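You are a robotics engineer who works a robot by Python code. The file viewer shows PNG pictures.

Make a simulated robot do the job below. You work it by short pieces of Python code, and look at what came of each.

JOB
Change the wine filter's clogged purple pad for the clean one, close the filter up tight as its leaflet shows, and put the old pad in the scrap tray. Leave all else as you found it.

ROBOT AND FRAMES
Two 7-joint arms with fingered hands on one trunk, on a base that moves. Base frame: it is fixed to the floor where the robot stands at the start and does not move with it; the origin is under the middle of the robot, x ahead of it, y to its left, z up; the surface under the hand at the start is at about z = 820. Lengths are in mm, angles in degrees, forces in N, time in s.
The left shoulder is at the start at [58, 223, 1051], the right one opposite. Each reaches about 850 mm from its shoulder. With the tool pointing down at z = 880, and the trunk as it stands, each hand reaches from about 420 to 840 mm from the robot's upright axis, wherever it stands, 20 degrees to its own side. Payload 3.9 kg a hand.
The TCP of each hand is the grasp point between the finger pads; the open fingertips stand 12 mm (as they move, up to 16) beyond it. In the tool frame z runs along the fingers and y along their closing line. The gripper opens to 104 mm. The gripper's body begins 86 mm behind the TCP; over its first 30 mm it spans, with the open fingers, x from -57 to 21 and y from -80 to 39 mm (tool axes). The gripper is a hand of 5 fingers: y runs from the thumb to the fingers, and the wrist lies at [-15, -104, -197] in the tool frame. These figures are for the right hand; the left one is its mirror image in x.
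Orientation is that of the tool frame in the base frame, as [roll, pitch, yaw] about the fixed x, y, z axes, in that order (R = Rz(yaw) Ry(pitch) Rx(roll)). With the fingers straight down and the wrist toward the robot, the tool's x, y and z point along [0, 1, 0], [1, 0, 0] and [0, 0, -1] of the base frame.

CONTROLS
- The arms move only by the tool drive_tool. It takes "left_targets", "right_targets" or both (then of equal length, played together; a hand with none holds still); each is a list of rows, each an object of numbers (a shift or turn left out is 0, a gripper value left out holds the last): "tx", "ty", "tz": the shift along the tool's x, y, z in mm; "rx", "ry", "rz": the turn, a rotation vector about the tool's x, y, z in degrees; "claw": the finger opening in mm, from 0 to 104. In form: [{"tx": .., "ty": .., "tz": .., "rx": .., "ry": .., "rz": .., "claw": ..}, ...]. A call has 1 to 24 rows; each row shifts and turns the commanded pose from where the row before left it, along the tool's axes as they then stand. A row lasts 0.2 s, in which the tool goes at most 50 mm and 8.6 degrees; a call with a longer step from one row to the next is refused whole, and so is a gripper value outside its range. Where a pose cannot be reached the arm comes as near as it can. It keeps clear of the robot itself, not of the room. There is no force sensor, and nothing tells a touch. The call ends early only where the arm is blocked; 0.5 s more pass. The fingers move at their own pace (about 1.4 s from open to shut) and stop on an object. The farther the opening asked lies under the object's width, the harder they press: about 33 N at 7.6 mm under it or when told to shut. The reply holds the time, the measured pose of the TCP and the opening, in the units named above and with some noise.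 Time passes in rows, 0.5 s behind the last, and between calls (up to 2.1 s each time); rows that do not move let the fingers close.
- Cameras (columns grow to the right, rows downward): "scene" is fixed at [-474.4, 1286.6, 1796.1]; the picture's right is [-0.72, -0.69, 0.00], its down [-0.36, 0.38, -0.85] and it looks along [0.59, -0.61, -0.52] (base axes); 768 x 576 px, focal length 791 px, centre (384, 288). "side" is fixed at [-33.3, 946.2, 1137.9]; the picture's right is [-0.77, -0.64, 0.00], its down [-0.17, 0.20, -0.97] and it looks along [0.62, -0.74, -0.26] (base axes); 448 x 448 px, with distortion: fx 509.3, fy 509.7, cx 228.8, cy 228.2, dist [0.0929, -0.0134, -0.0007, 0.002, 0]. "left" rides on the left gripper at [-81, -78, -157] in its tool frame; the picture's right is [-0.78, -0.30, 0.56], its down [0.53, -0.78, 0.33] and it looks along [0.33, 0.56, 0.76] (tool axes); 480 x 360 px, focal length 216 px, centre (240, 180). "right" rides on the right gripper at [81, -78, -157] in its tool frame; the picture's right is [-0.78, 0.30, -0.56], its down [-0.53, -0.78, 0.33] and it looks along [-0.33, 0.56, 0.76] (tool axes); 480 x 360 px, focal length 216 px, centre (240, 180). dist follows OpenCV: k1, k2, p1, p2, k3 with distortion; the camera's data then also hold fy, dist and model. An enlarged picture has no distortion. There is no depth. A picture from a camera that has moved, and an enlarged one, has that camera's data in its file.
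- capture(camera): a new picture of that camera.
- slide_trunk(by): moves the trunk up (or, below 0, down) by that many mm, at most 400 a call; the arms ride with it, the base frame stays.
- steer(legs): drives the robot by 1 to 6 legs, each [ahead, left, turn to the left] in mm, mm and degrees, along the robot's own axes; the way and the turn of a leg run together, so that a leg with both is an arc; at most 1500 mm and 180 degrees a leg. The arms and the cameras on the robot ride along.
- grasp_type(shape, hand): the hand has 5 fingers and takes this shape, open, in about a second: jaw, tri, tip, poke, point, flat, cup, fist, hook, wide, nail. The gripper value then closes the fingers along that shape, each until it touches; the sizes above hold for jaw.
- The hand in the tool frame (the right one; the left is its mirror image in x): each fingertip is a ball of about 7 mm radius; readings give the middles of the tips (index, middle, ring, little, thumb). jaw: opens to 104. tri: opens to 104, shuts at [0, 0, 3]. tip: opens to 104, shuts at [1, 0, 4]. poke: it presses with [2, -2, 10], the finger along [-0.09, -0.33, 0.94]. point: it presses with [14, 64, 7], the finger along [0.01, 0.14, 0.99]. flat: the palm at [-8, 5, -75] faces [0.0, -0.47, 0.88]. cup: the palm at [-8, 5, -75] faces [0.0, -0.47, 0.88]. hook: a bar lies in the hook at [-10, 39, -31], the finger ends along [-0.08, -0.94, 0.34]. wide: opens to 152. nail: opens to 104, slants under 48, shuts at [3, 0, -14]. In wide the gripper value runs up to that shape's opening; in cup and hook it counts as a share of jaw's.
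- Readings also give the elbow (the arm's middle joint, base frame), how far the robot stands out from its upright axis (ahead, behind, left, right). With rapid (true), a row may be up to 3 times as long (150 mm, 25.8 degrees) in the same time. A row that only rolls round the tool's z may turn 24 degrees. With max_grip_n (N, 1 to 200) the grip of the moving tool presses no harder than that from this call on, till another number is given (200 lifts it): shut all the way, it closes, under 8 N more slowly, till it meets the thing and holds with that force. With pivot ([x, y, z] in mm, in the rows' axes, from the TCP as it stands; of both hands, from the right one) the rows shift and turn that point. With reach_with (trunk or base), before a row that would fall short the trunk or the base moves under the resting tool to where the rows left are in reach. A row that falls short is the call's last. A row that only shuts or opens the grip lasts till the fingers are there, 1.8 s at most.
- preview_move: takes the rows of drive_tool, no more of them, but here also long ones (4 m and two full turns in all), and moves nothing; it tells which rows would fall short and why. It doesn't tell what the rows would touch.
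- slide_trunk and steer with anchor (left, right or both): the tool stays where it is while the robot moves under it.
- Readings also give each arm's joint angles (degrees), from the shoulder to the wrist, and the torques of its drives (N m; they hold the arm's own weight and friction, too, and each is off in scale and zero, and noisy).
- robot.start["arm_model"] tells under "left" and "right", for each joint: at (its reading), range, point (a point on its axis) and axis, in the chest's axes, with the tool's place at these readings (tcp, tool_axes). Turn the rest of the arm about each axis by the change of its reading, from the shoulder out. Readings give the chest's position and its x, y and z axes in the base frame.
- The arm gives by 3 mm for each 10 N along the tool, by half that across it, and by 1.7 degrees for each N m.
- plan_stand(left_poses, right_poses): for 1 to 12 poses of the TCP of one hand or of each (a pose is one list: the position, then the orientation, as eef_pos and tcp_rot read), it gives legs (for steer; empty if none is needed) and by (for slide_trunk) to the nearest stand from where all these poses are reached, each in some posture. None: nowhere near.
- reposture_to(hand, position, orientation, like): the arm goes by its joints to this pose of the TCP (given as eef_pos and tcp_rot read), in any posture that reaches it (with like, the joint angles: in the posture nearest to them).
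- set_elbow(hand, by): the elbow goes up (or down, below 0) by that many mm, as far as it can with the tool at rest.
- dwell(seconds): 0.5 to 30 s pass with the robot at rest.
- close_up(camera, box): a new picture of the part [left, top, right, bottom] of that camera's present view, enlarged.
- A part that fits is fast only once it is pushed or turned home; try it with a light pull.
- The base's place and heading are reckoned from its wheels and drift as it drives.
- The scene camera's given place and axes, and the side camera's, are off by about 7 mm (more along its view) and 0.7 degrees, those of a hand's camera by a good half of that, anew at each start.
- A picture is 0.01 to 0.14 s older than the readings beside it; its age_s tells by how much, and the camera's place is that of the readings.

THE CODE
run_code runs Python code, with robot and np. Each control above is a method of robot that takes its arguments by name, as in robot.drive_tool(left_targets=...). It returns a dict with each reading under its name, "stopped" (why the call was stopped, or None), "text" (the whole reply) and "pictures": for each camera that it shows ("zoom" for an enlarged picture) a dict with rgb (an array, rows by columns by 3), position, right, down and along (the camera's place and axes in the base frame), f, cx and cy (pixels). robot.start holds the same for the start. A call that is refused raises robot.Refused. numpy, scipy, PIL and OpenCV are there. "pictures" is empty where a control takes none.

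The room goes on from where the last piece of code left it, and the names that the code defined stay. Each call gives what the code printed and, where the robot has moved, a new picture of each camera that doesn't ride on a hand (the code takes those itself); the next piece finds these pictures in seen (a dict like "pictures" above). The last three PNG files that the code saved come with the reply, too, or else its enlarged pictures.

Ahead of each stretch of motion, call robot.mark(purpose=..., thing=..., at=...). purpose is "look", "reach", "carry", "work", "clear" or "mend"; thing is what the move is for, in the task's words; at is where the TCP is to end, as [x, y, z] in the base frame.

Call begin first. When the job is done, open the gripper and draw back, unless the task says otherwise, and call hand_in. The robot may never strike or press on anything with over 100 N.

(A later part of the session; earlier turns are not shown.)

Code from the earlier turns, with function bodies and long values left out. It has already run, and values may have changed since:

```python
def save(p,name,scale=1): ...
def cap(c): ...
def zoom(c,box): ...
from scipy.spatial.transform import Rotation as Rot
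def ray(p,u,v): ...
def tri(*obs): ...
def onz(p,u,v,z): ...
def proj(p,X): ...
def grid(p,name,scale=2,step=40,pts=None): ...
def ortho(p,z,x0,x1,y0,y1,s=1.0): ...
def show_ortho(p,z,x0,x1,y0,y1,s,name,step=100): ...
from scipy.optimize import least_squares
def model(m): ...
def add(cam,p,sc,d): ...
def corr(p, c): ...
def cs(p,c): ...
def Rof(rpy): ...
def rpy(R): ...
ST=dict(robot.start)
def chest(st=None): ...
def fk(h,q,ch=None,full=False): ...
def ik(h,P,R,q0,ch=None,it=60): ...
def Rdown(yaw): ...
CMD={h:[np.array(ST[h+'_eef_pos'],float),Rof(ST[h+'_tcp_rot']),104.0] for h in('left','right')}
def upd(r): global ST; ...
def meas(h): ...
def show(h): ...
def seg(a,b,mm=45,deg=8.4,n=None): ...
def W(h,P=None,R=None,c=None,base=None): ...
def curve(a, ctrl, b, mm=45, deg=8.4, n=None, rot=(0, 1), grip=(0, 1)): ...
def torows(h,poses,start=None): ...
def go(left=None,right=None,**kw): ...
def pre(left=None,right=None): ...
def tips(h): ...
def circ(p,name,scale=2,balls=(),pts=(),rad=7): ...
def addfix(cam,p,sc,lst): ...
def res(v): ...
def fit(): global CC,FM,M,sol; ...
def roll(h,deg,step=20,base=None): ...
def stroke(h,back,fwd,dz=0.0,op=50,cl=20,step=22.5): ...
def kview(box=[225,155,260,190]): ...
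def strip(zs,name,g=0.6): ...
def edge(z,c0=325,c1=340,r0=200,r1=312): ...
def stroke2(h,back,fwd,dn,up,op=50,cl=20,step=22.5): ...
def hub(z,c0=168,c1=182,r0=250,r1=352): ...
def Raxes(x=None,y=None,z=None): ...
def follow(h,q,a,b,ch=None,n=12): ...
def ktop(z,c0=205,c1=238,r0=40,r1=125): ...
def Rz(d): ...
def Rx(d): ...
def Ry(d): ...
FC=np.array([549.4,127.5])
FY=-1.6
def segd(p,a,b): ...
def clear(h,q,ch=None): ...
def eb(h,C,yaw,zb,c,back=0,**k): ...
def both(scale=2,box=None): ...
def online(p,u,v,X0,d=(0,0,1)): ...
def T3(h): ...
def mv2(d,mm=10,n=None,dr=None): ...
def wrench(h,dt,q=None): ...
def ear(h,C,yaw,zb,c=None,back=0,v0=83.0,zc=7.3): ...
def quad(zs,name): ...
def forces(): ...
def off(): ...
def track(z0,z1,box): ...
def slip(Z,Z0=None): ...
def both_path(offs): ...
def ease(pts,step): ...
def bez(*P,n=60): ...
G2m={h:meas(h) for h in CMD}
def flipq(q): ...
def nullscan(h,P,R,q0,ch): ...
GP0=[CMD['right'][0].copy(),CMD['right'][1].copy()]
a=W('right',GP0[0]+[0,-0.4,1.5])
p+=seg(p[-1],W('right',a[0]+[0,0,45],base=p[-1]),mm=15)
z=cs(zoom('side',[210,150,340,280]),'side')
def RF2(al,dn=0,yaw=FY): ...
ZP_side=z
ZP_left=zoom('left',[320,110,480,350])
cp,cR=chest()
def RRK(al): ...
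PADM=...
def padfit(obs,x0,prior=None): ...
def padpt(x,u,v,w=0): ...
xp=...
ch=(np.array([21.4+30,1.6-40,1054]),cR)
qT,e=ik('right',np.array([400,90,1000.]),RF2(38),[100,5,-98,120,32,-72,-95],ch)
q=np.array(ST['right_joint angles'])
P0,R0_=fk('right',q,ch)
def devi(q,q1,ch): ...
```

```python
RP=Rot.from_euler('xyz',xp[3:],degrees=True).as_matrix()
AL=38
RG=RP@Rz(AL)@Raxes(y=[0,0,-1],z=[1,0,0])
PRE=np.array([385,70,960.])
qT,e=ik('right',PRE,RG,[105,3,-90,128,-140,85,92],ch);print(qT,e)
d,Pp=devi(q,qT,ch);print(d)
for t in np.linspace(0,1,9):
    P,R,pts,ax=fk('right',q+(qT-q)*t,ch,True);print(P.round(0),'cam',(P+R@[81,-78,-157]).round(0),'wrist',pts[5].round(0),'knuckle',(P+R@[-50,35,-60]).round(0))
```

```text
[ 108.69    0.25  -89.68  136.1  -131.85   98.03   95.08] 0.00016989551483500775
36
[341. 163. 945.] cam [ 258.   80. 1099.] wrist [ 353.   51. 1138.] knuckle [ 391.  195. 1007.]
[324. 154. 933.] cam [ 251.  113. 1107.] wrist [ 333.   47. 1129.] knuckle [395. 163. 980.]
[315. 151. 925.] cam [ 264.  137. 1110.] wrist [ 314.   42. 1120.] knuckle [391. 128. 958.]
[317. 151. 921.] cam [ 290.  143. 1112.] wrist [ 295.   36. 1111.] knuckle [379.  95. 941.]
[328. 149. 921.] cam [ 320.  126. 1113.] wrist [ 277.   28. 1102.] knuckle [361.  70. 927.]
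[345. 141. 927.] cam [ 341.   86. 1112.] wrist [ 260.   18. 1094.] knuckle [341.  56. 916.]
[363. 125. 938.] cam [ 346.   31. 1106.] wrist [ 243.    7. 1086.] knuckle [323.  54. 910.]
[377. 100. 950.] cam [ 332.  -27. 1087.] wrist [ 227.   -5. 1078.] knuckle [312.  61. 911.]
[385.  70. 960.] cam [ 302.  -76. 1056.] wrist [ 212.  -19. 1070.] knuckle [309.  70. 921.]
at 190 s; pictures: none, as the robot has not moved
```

```python
robot.mark(purpose='mend',thing='purple pad',at=[410,92,945])
r=upd(robot.steer(legs=[[-121,34,0]],anchor='left'));print(r['text'])
def resync(h,bias=(0,0,0)):
    p,R=meas(h);CMD[h]=[p-np.array(bias),R,CMD[h][2]]
q=np.array(ST['right_joint angles'])
RG0=Rz(FY)@Rx(-6)@Rz(AL)@Ry(12)@Raxes(y=[0,0,-1],z=[1,0,0])
PRE=np.array([412,94,935.])
qT,e=ik('right',PRE,RG0,[105,3,-90,128,-140,85,92]);print(qT,e)
for t in np.linspace(0,1,9):
    P,R,pts,ax=fk('right',q+(qT-q)*t,None,True);print(P.round(0),'cam',(P+R@[81,-78,-157]).round(0),'wrist',pts[5].round(0),'knuckle',(P+R@[-50,35,-60]).round(0),'pip',(P+R@[0,55,-30]).round(0))
```

```text
t: 193.7
left_eef_pos: [657.5, 181.0, 1062.1]
left_tcp_rot: [179.8, 0.0, 45.4]
left_grip_width: 48.1
left_shape: tri
left_fingertips: [[-7.9, 30.6, 3.8], [9.8, 30.2, 4.0], [24.7, -7.1, -55.4], [38.1, -8.8, -61.8], [-0.5, -32.4, 2.9]]
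left_joint angles: [120.0, 39.4, -87.4, 64.9, 109.0, -75.3, -16.9]
left_joint torques: [16.93, -0.8, 7.59, 0.4, 0.2, 0.68, 0.12]
left_elbow: [329.6, 374.5, 1151.9]
right_eef_pos: [339.1, 161.9, 952.0]
right_tcp_rot: [177.8, 0.1, 178.9]
right_grip_width: 34.7
right_shape: tri
right_fingertips: [[9.0, 25.6, 4.3], [-7.7, 24.9, 4.5], [-25.2, -6.7, -55.3], [-37.4, -7.2, -62.1], [0.6, -25.5, 2.7]]
right_joint angles: [107.4, 0.2, -80.6, 104.1, -91.8, 59.7, -161.0]
right_joint torques: [13.42, 0.56, 10.09, 1.35, -0.19, -0.79, 0.17]
right_elbow: [406.1, -246.1, 1106.4]
trunk travel left (down, up): [-180.0, 211.0]
robot x, y, heading: [27.5, -42.0, 0.1]
stands out: [690.0, 421.0, 483.0, 276.0]
chest position: [48.3, -40.2, 1062.1]
chest axes: [[0.9868, 0.0033, -0.162], [-0.0036, 1.0, -0.0018], [0.162, 0.0023, 0.9868]]
[ 106.63    0.4   -88.49  122.83 -120.48   89.17   85.64] 0.001788156487613801
[337. 161. 953.] cam [ 255.   79. 1107.] wrist [ 350.   50. 1147.] knuckle [ 388.  193. 1015.] pip [338. 215. 985.]
[324. 157. 944.] cam [ 256.  114. 1120.] wrist [ 339.   48. 1139.] knuckle [397. 165. 989.] pip [354. 206. 970.]
[319. 159. 938.] cam [ 278.  141. 1126.] wrist [ 328.   46. 1131.] knuckle [396. 134. 967.] pip [371. 189. 955.]
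[324. 162. 934.] cam [ 313.  150. 1127.] wrist [ 317.   43. 1123.] knuckle [387. 106. 948.] pip [386. 167. 940.]
[337. 163. 932.] cam [ 351.  137. 1123.] wrist [ 307.   39. 1116.] knuckle [370.  84. 933.] pip [395. 140. 927.]
[358. 158. 932.] cam [ 380.  103. 1115.] wrist [ 296.   35. 1108.] knuckle [352.  73. 921.] pip [398. 113. 916.]
[380. 144. 933.] cam [ 391.   54. 1103.] wrist [ 286.   31. 1101.] knuckle [336.  73. 913.] pip [395.  90. 905.]
[399. 122. 934.] cam [ 380.    2. 1085.] wrist [ 276.   26. 1094.] knuckle [328.  82. 910.] pip [387.  73. 897.]
[412.  94. 935.] cam [ 350.  -41. 1059.] wrist [ 266.   20. 1087.] knuckle [329.  93. 913.] pip [379.  65. 890.]
at 194 s; pictures: scene, side
```

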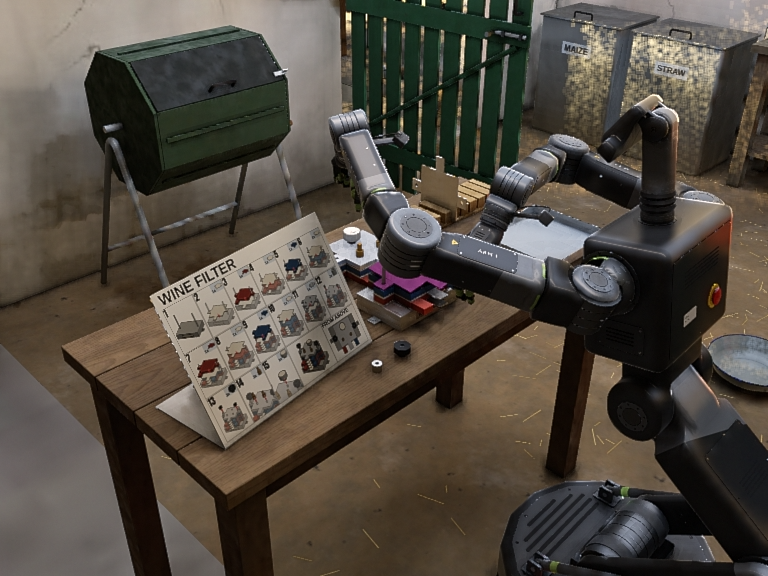

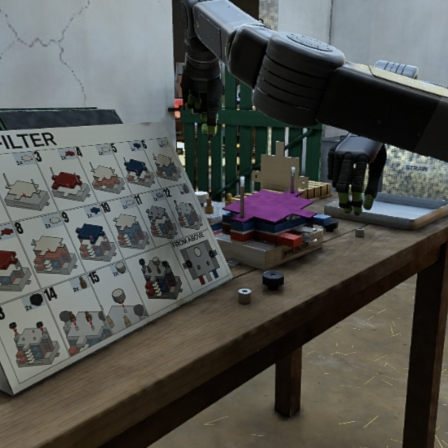

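```python
CMD['right'][0]=meas('right')[0]-np.array([0.5,0.5,4.5]);CMD['right'][1]=Rz(-0.4)@meas('right')[1]
Pq,Rq=fk('right',q);dP=CMD['right'][0]-Pq
p=[]
for t in np.linspace(0,1,19)[1:]:
    P,R=fk('right',q+(qT-q)*t);p.append([P+dP*(1-t),R,35.0])
pre(right=p)
go(right=p,rapid=True)
z=cs(zoom('side',[260,140,400,280]),'side');circ(z,'b.png',2,T3('right'))
R8=cap('right');circ(cs(R8,'right'),'a.png',2,T3('right'),[padpt(xp,*PADM[k]) for k in PADM])
print(ST['right_elbow'],ST['right_fingertips'])
```

```text
every row is in reach
right fingertips at the last pose, as now bent (base frame): [[416.0, 85.0, 915.0], [405.0, 98.0, 914.0], [354.0, 86.0, 959.0], [342.0, 92.0, 961.0], [418.0, 103.0, 964.0]]
right t 197.8 pos [410.6  94.2 940.9] rpy [-105.4, -4.8, -53.1] err [-1.4  0.2  5.9] [ 0.12 -0.29  0.37] w 34.7 q [99.0, -0.4, -82.5, 122.8, -124.2, 96.9, 80.5]
[412.6, -239.4, 1059.6] [[9.0, 25.6, 4.3], [-7.7, 24.9, 4.5], [-25.2, -6.7, -55.3], [-37.4, -7.2, -62.1], [0.6, -25.5, 2.7]]
at 198 s; pictures: scene, side, b.png, a.png
```

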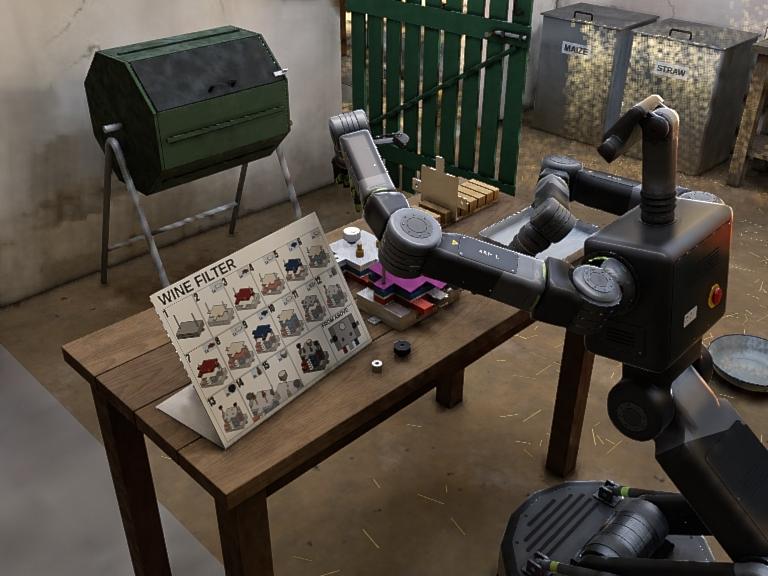

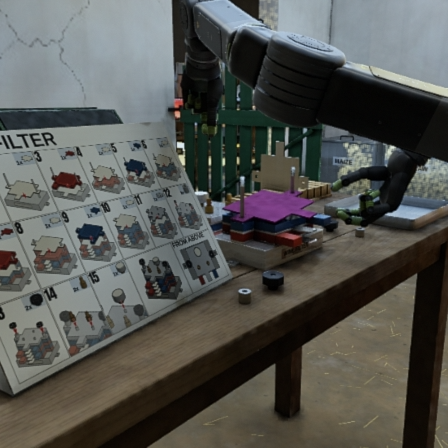

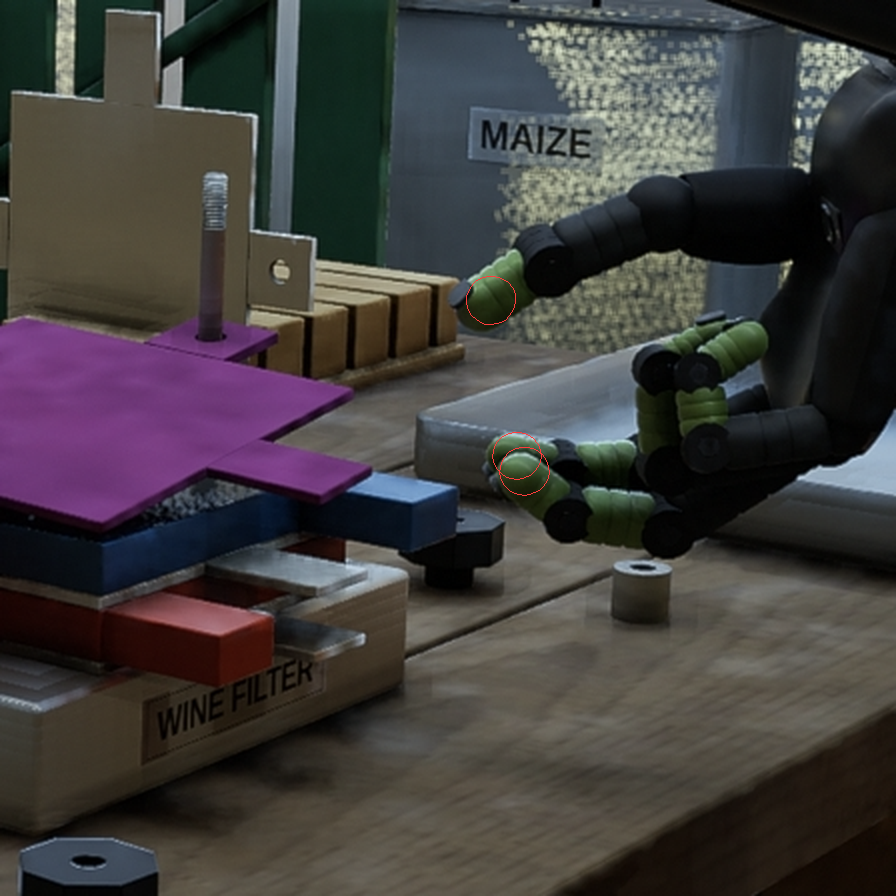

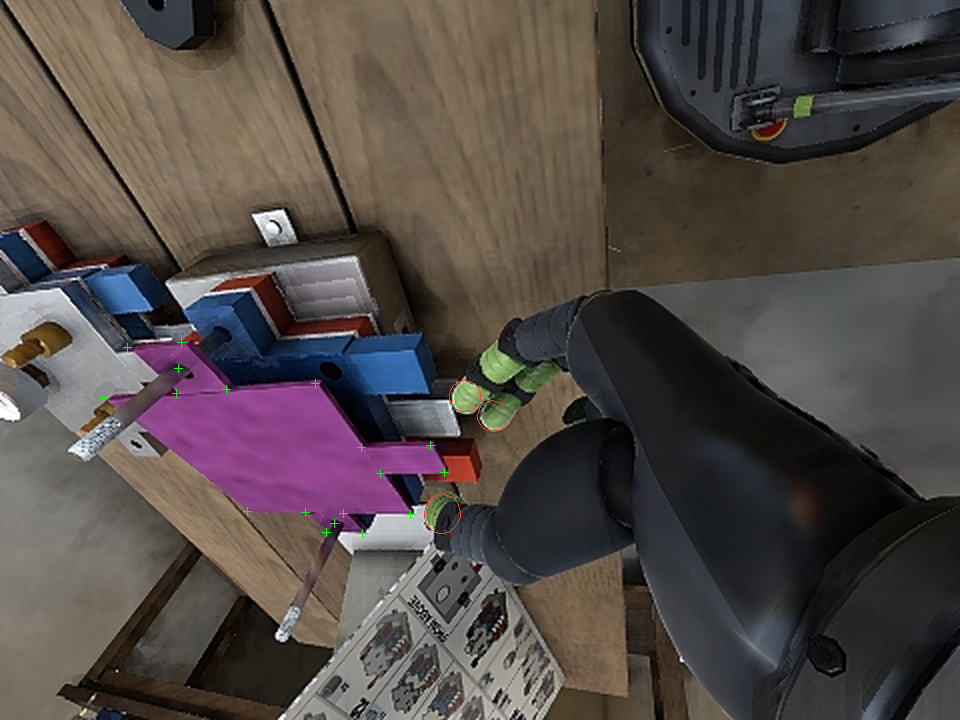

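```python
B0=Raxes(y=[0,0,-1],z=[1,0,0]);AL=34
RA=Rz(FY)@Rx(-7)@Rz(AL)@Ry(12)@B0
BR=np.array([-0.8,0.3,5.5])
def fpose(u,v,zz,R,w):
    F=np.r_[FC,0]+Rz(FY)@np.array([u,v,zz]);return [F-R@np.array([0,w/2+7.3,4.2])-BR,R,float(w)]
robot.mark(purpose='reach',thing='purple pad',at=[456,130,923])
w0=fpose(-114,-12,898,RA,20);w1=fpose(-92,1,906.5,RA,20)
p=curve(CMD['right'],[w0[0]+[-18,-11,0]],w0,mm=15)+seg(w0,w1,n=4)
go(right=p);print(T3('right'))
z=cs(zoom('side',[270,170,370,270]),'side');circ(z,'b.png',2,T3('right'))
z=cs(zoom('right',[150,150,290,290]),'right');circ(z,'a.png',2,T3('right'))
TQ0={'right':np.array(ST['right_joint torques'])}
```

```text
right t 199.8 pos [456.3 134.2 922.5] rpy [-105.9, -5.6, -56.7] err [-1.59  1.54  3.8 ] [0.18 0.08 0.7 ] w 18.5 q [99.9, -5.2, -86.6, 108.6, -125.8, 91.3, 77.5]
[array([460.46, 125.66, 906.32]), array([451.81, 139.42, 904.01]), array([461.99, 140.28, 938.38])]
at 200 s; pictures: scene, side, b.png, a.png
```

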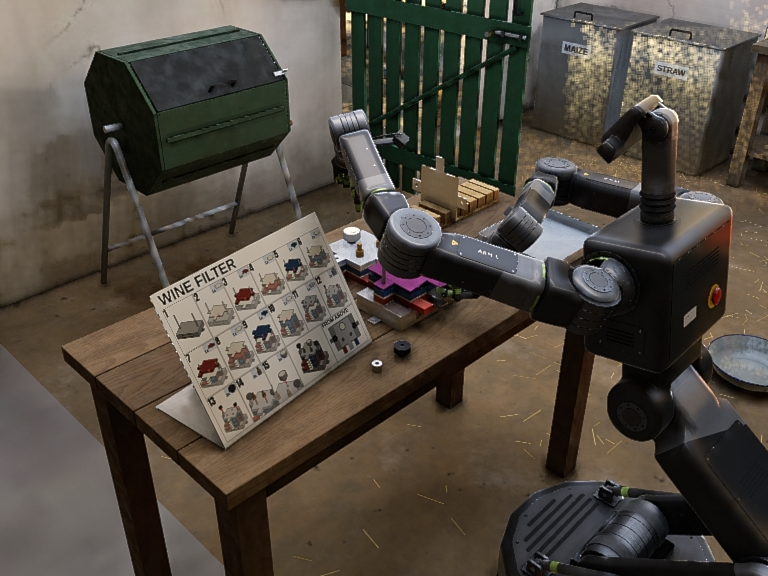

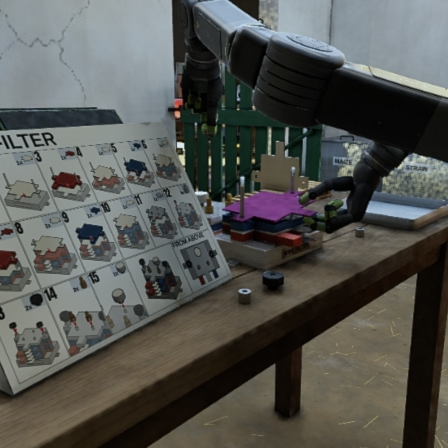

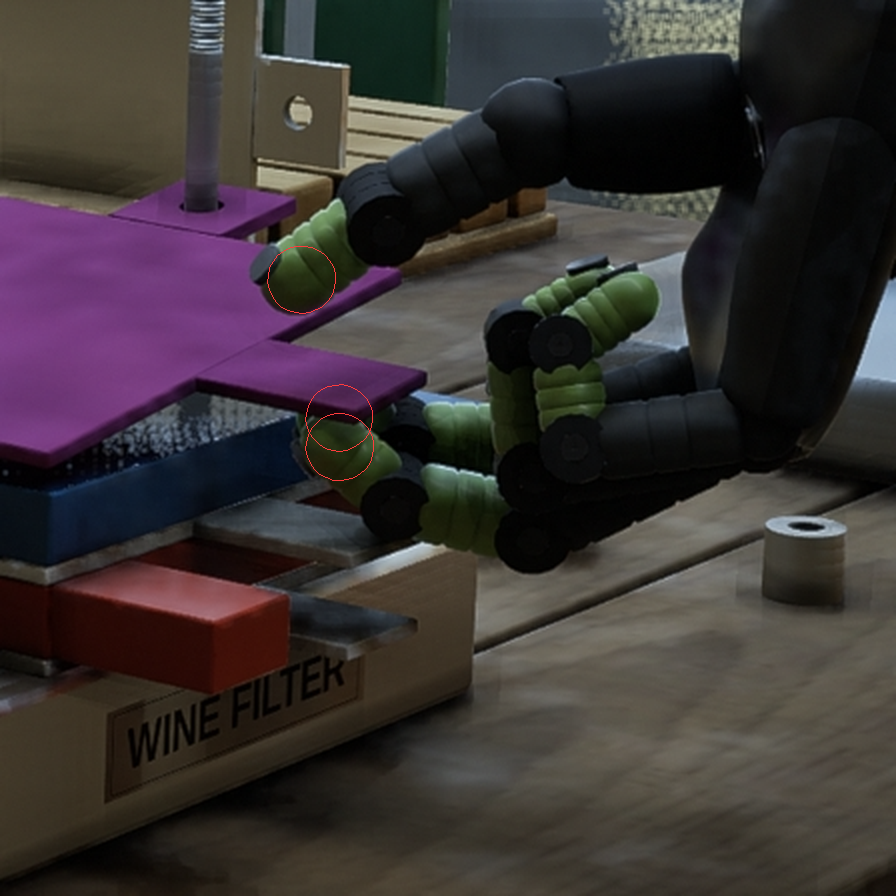

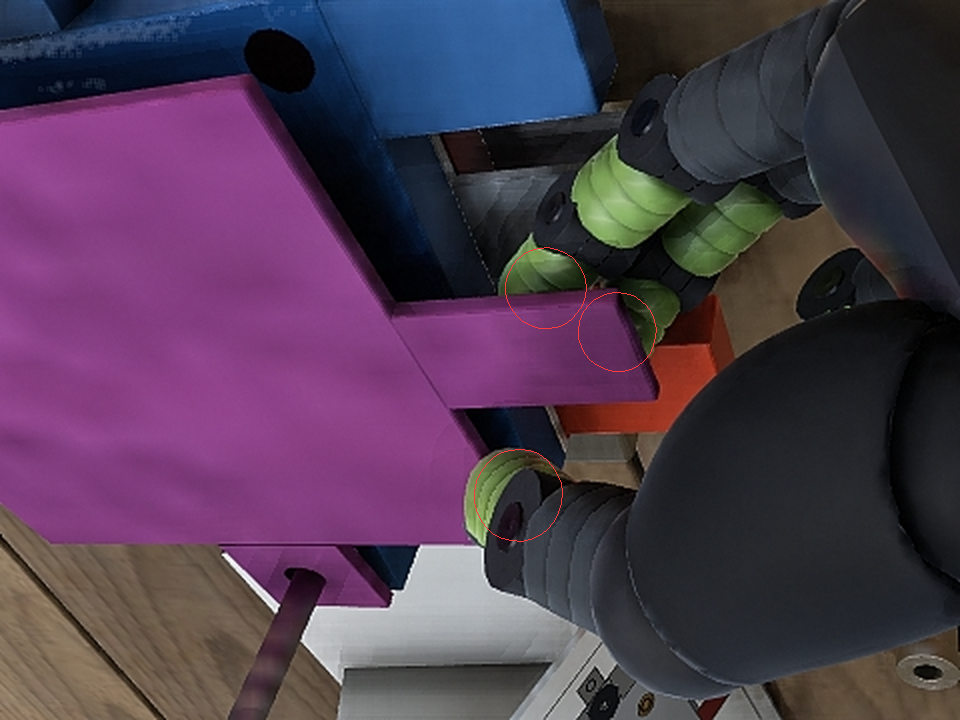

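```python
BR=np.array([-1.4,1.2,4.2])
def Rpad(roll,pitch,al=None,yaw=FY): return Rz(yaw)@Ry(pitch)@Rx(roll)@Rz(AL if al is None else al)@B0
w2=fpose(-90.5,0.3,912,Rpad(-7,1.5),2);w2[2]=0.0
p=seg(CMD['right'],w2,n=4)+[w2]
go(right=p);print(T3('right'),ST['right_fingertips']);forces()
z=cs(zoom('side',[210,150,360,300]),'side');circ(z,'b.png',2)
FZ0=cs(zoom('right',[40,130,290,330]),'right');circ(FZ0,'a.png',2)
```

```text
right t 201.3 pos [457.1 129.9 922.3] rpy [-95.4, -5.3, -57.1] err [0.05 2.   5.89] [-0.41  0.    0.16] w 8.7 q [98.5, -3.2, -91.8, 115.3, -139.4, 89.5, 84.2]
[array([462.53, 125.  , 914.3 ]), array([452.59, 141.08, 912.41]), array([457.82, 129.89, 925.51])] [[6.3, 8.4, 2.7], [-12.7, 8.5, 3.1], [-24.8, -6.9, -63.2], [-36.8, -6.8, -68.9], [0.7, -3.2, 0.3]]
[array([-3.29,  2.83,  0.19, -0.33, -0.21, -0.7 ])]
at 201 s; pictures: scene, side, b.png, a.png
```

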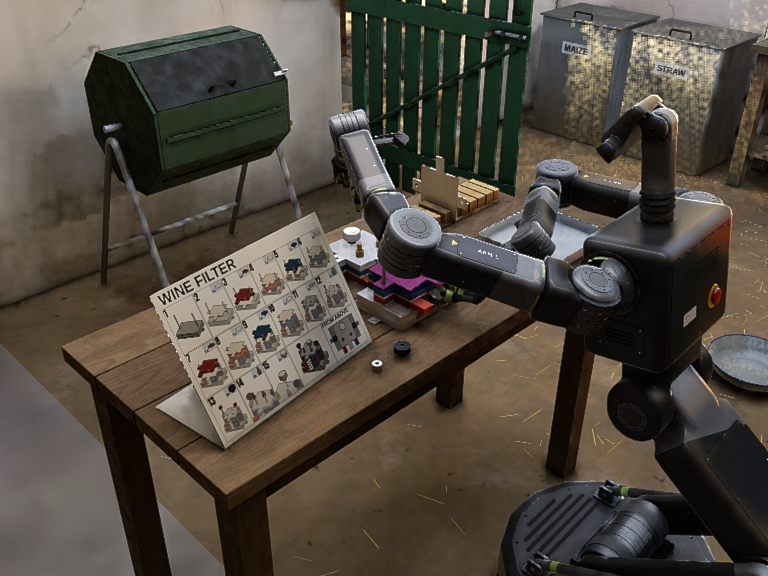

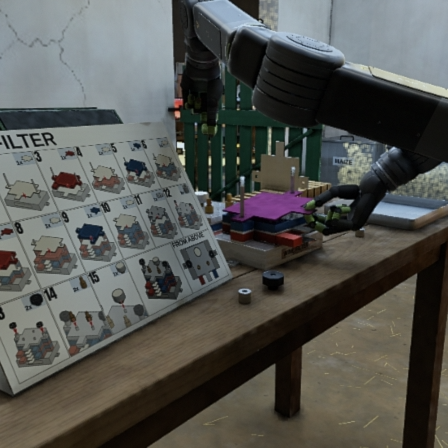

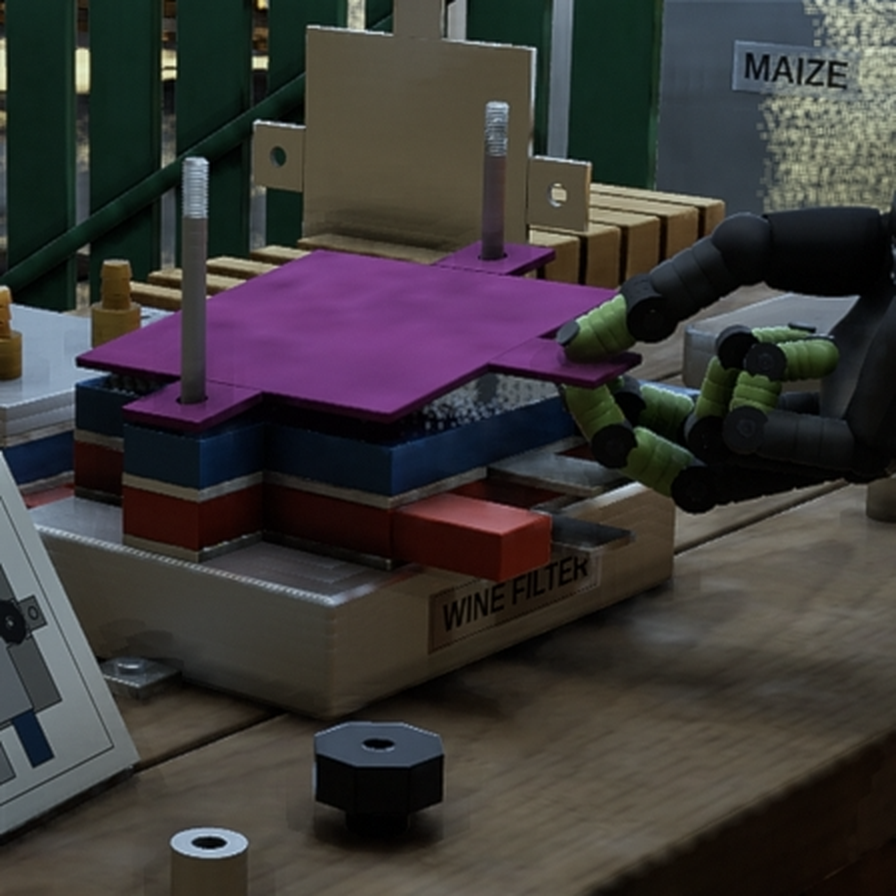

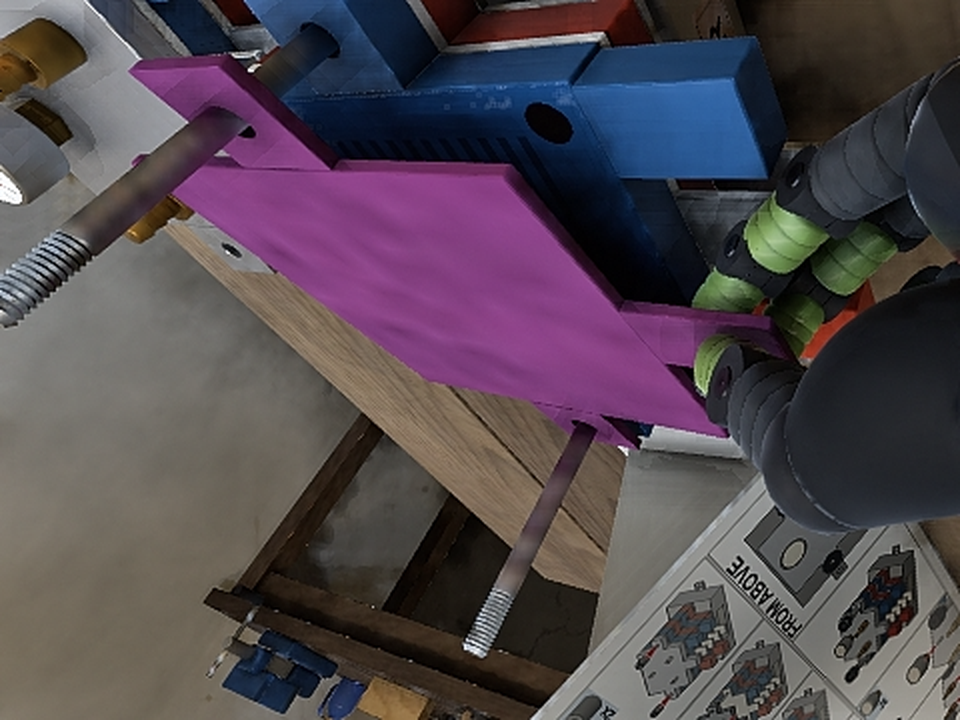

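```python
def rotabout(a,Rw,C,d=(0,0,0)): return [np.array(C)+Rw@(a[0]-np.array(C))+np.array(d),Rw@a[1],a[2]]
robot.mark(purpose='carry',thing='purple pad',at=[457,130,935])
Ru=Rz(FY)@Rx(8)@Rz(-FY)
b=rotabout(CMD['right'],Ru,np.array([546.5,46.5,929])-BR,[0,-0.5,0])
go(right=seg(CMD['right'],b,n=5));forces();print(ST['right_fingertips'])
z=cs(zoom('side',[210,150,360,300]),'side');circ(z,'b.png',2)
FZ1=cs(zoom('right',[40,130,290,330]),'right');circ(FZ1,'a.png',2)
```

```text
right t 202.7 pos [457.3 129.8 931.8] rpy [-90.7, 1.7, -56.9] err [0.24 2.01 4.17] [0.02 0.05 0.51] w 7.3 q [96.1, -0.1, -90.9, 118.5, -145.4, 86.0, 88.2]
[array([-1.4 ,  0.06,  0.39,  0.01, -0.17, -0.23])]
[[9.5, 7.9, 2.8], [-10.0, 8.3, 1.1], [-25.3, -4.2, -66.3], [-36.9, -5.2, -71.6], [0.6, -4.0, 0.3]]
at 203 s; pictures: scene, side, b.png, a.png
```

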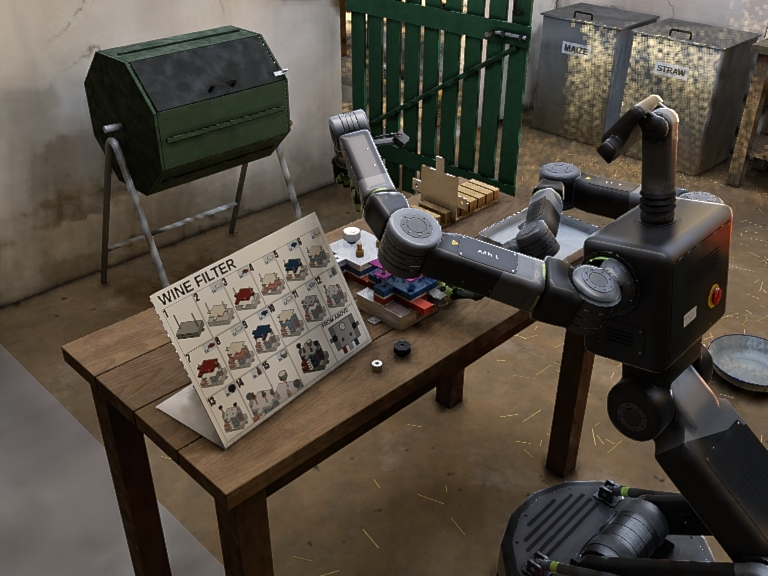

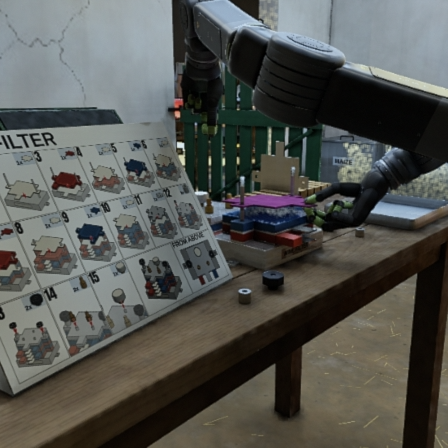

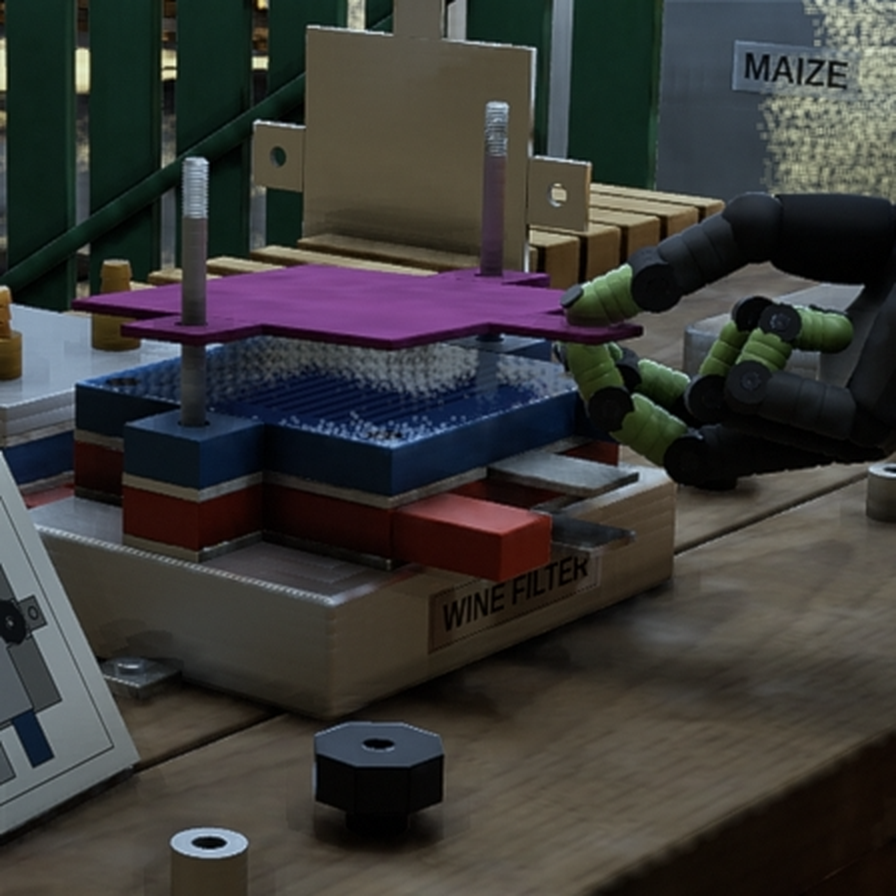

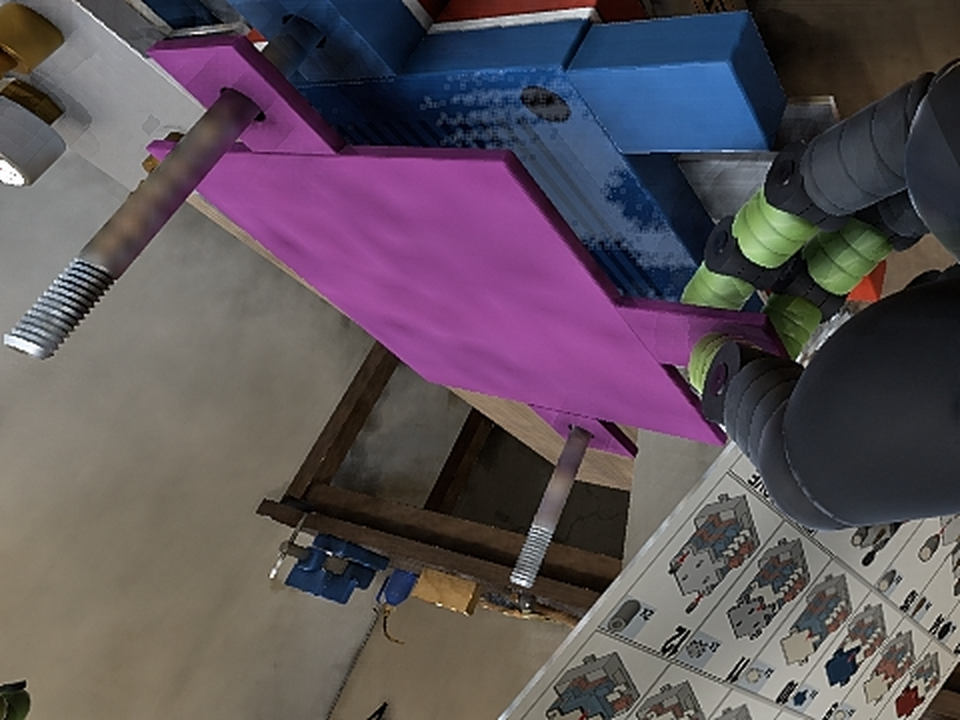

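```python
xp=padfit([(z,2,dict(farL=(75,300),eLof=(122,325),eLon=(203,335),eLin=(263,324),nearL=(390,339),tabL0=(490,323),tabL1=(596,330),tabR1=(642,325),farR=(315,265),eRon=(548,274))),
 (FZ1,2,dict(eRof=(152,55),eRon=(235,49),eRin=(333,153),nearR=(505,162),tabR0=(615,304),tabR1=(768,325),nearL=(722,444),farL=(428,380)))],np.array([549.4,127.5,930,0,0,-1.6]))
Rc=Rz(FY)@Ry(-xp[4]*0.7)@Rx(-xp[3]*0.7)@Rz(-FY)
b=rotabout(CMD['right'],Rc,xp[:3]-BR,[0,0,28])
go(right=seg(CMD['right'],b,n=5));forces()
z=cs(zoom('side',[210,130,360,280]),'side');circ(z,'b.png',2)
FZ2=cs(zoom('right',[40,130,290,330]),'right');circ(FZ2,'a.png',2)
```

```text
rms 0.66 pose [550.22 128.71 926.89   3.21   2.6   -1.35]
right t 204.1 pos [456.9 130.4 955.7] rpy [-90.4, -1.2, -56.9] err [-0.05  2.41  2.99] [ 0.03 -0.01  0.55] w 6.7 q [100.3, -1.2, -89.0, 118.2, -141.4, 88.2, 86.6]
[array([-0.25,  2.78, -0.95, -0.04, -0.45, -0.51])]
at 204 s; pictures: scene, side, b.png, a.png
```

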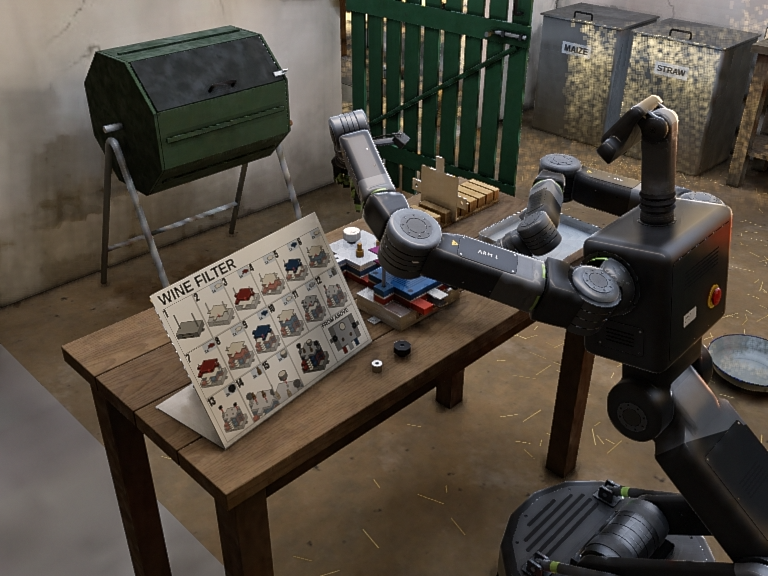

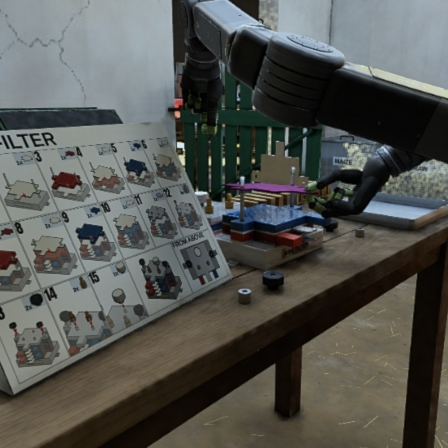

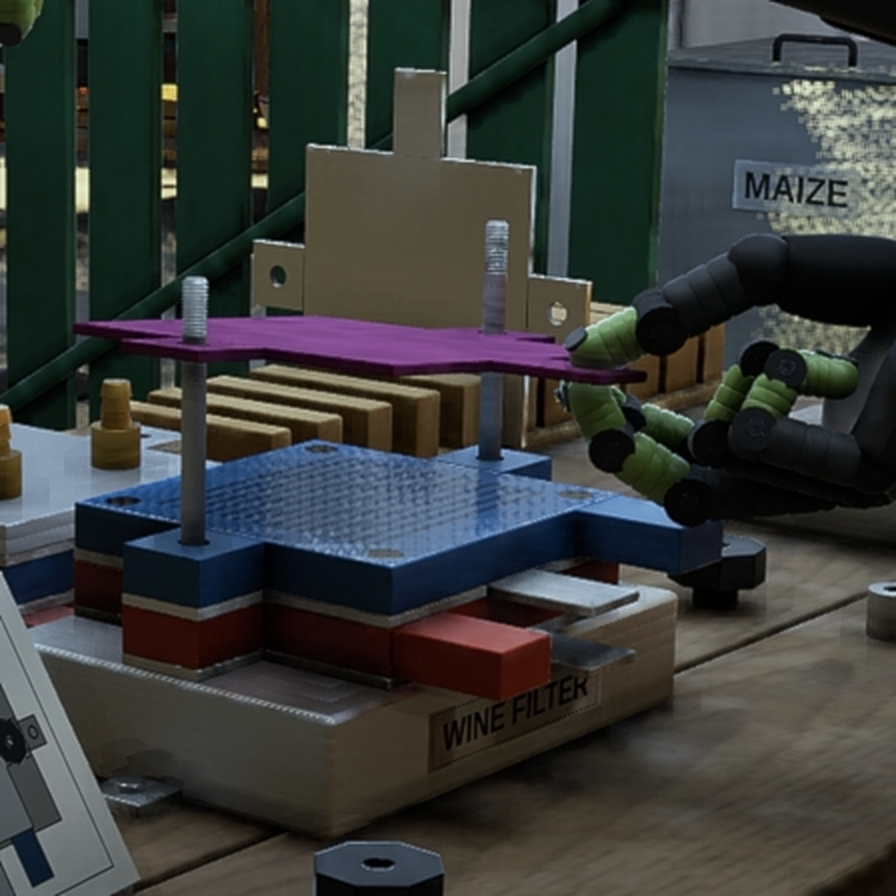

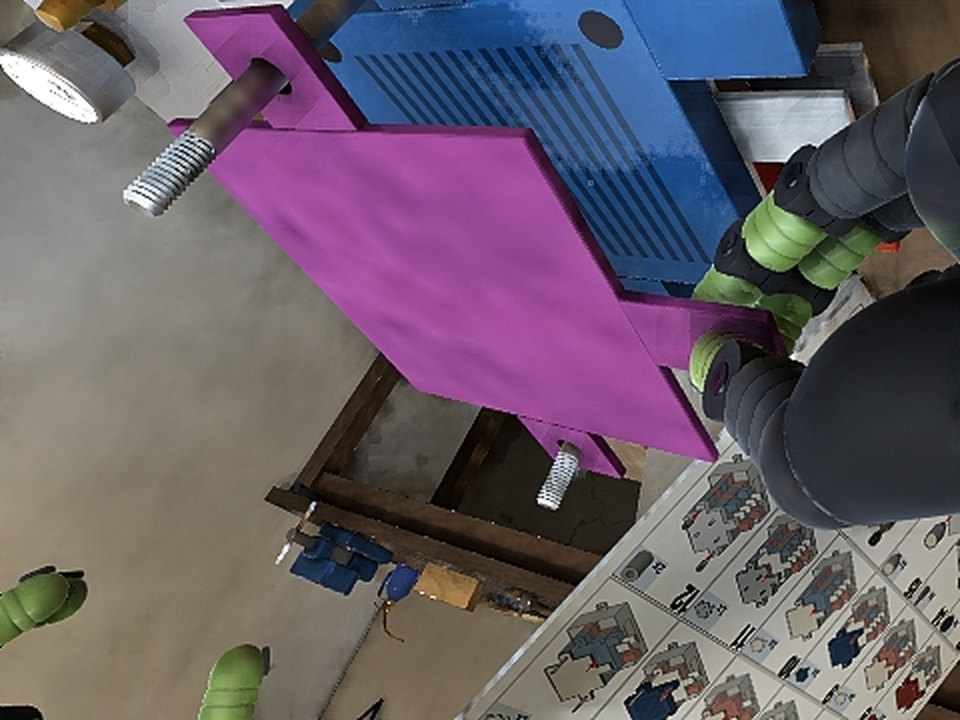

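```python
xp=padfit([(z,2,dict(farL=(75,323),eLon=(204,347),nearL=(393,367),tabL1=(600,375),tabR1=(645,370))),
 (FZ2,2,dict(eRof=(186,21),eRon=(270,13),eRin=(358,130),nearR=(526,139),tabR0=(620,298),tabR1=(770,321),nearL=(712,461),farL=(415,391),eLon=(622,477)))],np.array([549.4,127.5,960,0,0,-1.6]))
print(ST['right_fingertips'],padpt(xp,0,81.7),padpt(xp,0,-81.7))
```

```text
rms 0.66 pose [550.16 127.94 954.68   6.29   0.72  -2.09]
[[5.9, 8.8, 3.2], [-8.6, 7.0, 1.9], [-25.3, -4.2, -66.3], [-36.9, -5.2, -71.6], [0.6, -4.0, 0.3]] [553.23 209.09 963.63] [547.1   46.79 945.72]
at 204 s; pictures: none, as the robot has not moved
```

```python
Rc=Rz(FY)@Rx(-6.5)@Rz(-FY)
b=rotabout(CMD['right'],Rc,padpt(xp,0,81.7)-BR,[0,-0.8,3])
p=seg(CMD['right'],b,n=3);p+=seg(b,W('right',b[0]+[0,0,42],base=b),n=5)
go(right=p);forces();print(ST['right_fingertips'])
z=cs(zoom('side',[210,100,360,250]),'side');circ(z,'b.png',2)
FZ3=cs(zoom('right',[40,110,290,310]),'right');circ(FZ3,'a.png',2)
```

```text
right t 206.9 pos [ 457.7  129.1 1009.9] rpy [-94.3, -6.6, -56.6] err [0.75 2.14 2.79] [-0.12  0.17  0.57] w 6.5 q [112.9, -2.1, -86.1, 114.4, -125.3, 87.6, 82.8]
[array([ 4.34, -1.22, -0.87,  0.2 ,  0.18,  0.35])]
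[[7.7, 7.9, 3.0], [-9.5, 7.8, 2.7], [-25.3, -4.2, -66.3], [-36.9, -5.2, -71.6], [0.6, -4.0, 0.3]]
at 207 s; pictures: scene, side, b.png, a.png
```

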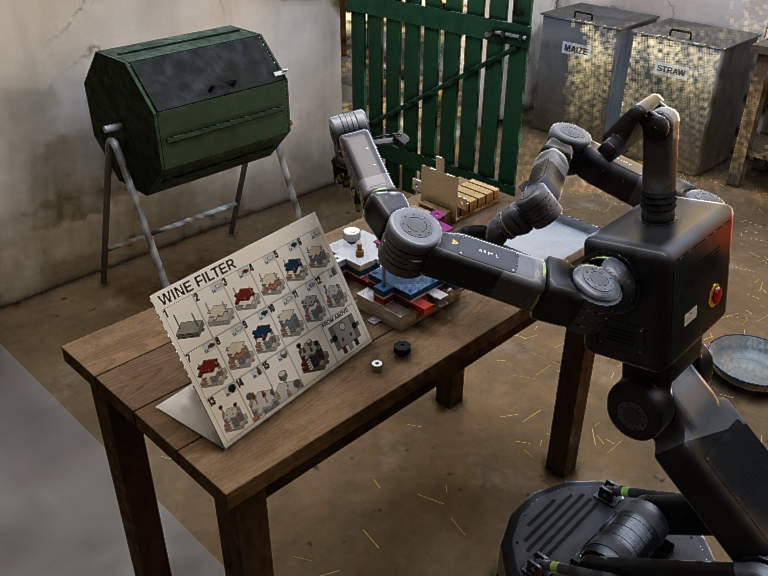

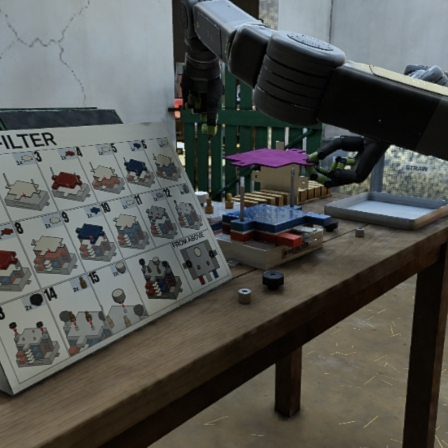

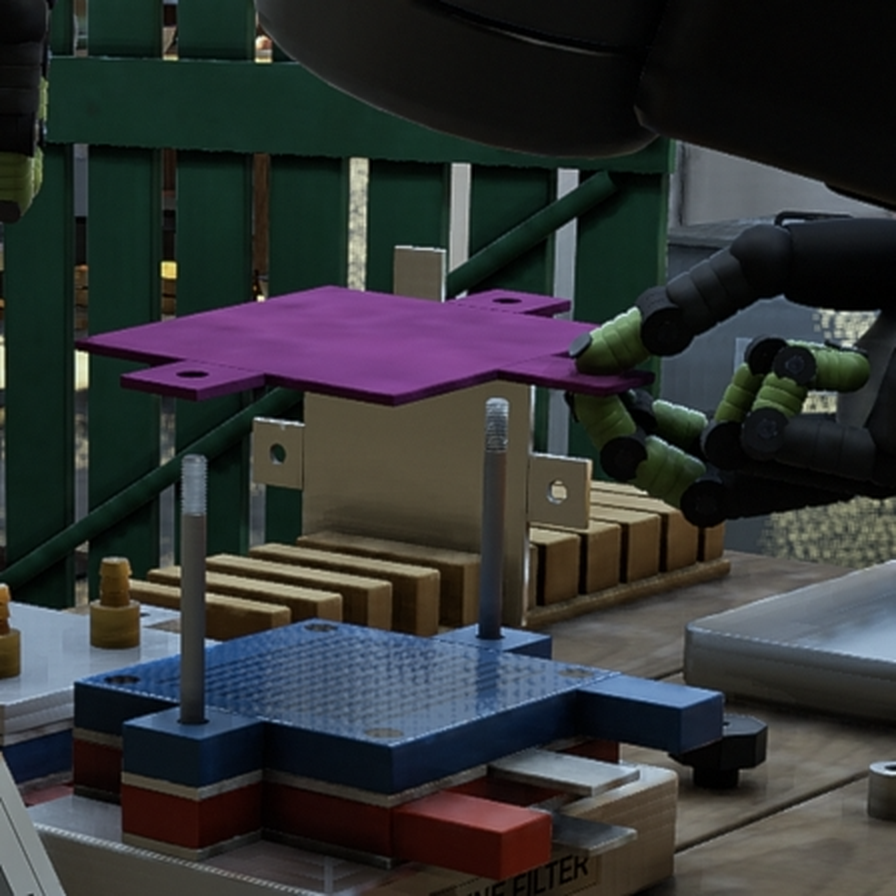

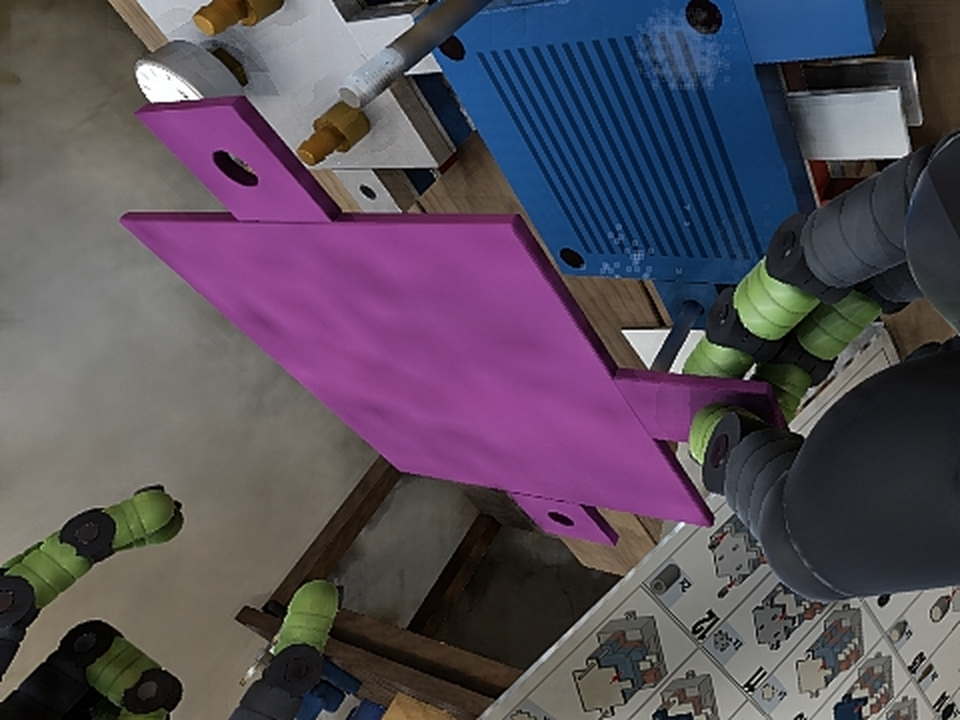

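```python
xp=padfit([(z,2,dict(farL=(76,340),eLof=(121,376),eLon=(198,391),eLin=(264,374),nearL=(390,394),tabL0=(499,371),tabL1=(608,381),farR=(332,286),eRon=(570,300),hL=(192,374),hR=(506,300))),
 (FZ3,2,dict(eRof=(136,114),eRon=(232,107),eRin=(332,221),farR=(121,222),nearR=(512,224),tabR0=(615,376),tabR1=(765,391),nearL=(708,525),farL=(400,471),eLon=(614,544),hR=(236,167),hL=(561,518)))],np.array([549.4,127.5,1010,0,0,-1.6]))
def inhand(x,h='right'):
    p,R=meas(h);Rp=Rot.from_euler('xyz',x[3:],degrees=True).as_matrix();return R.T@(x[:3]-p),R.T@Rp
IH=inhand(xp);print(IH[0],rpy(Rz(AL)@B0@IH[1]))
def handfor(C,Rp,c=None,IH_=None,bias=None):
    t,Rr=IH_ or IH;R=Rp@Rr.T;return [np.array(C,float)-R@t-(BR if bias is None else bias),R,CMD['right'][2] if c is None else c]
Zt=cs(zoom('scene',[465,190,625,290]),'scene');save(Zt,'a.png',1.3)
Zt2=cs(zoom('side',[320,170,448,260]),'side');save(Zt2,'b.png',2)
```

```text
rms 0.65 pose [ 551.89  123.94 1012.5    -3.21   -2.22   -3.1 ]
[56.08 -1.82 75.88] [ 4.65 -1.75 -2.52]
at 207 s; pictures: a.png, b.png
```

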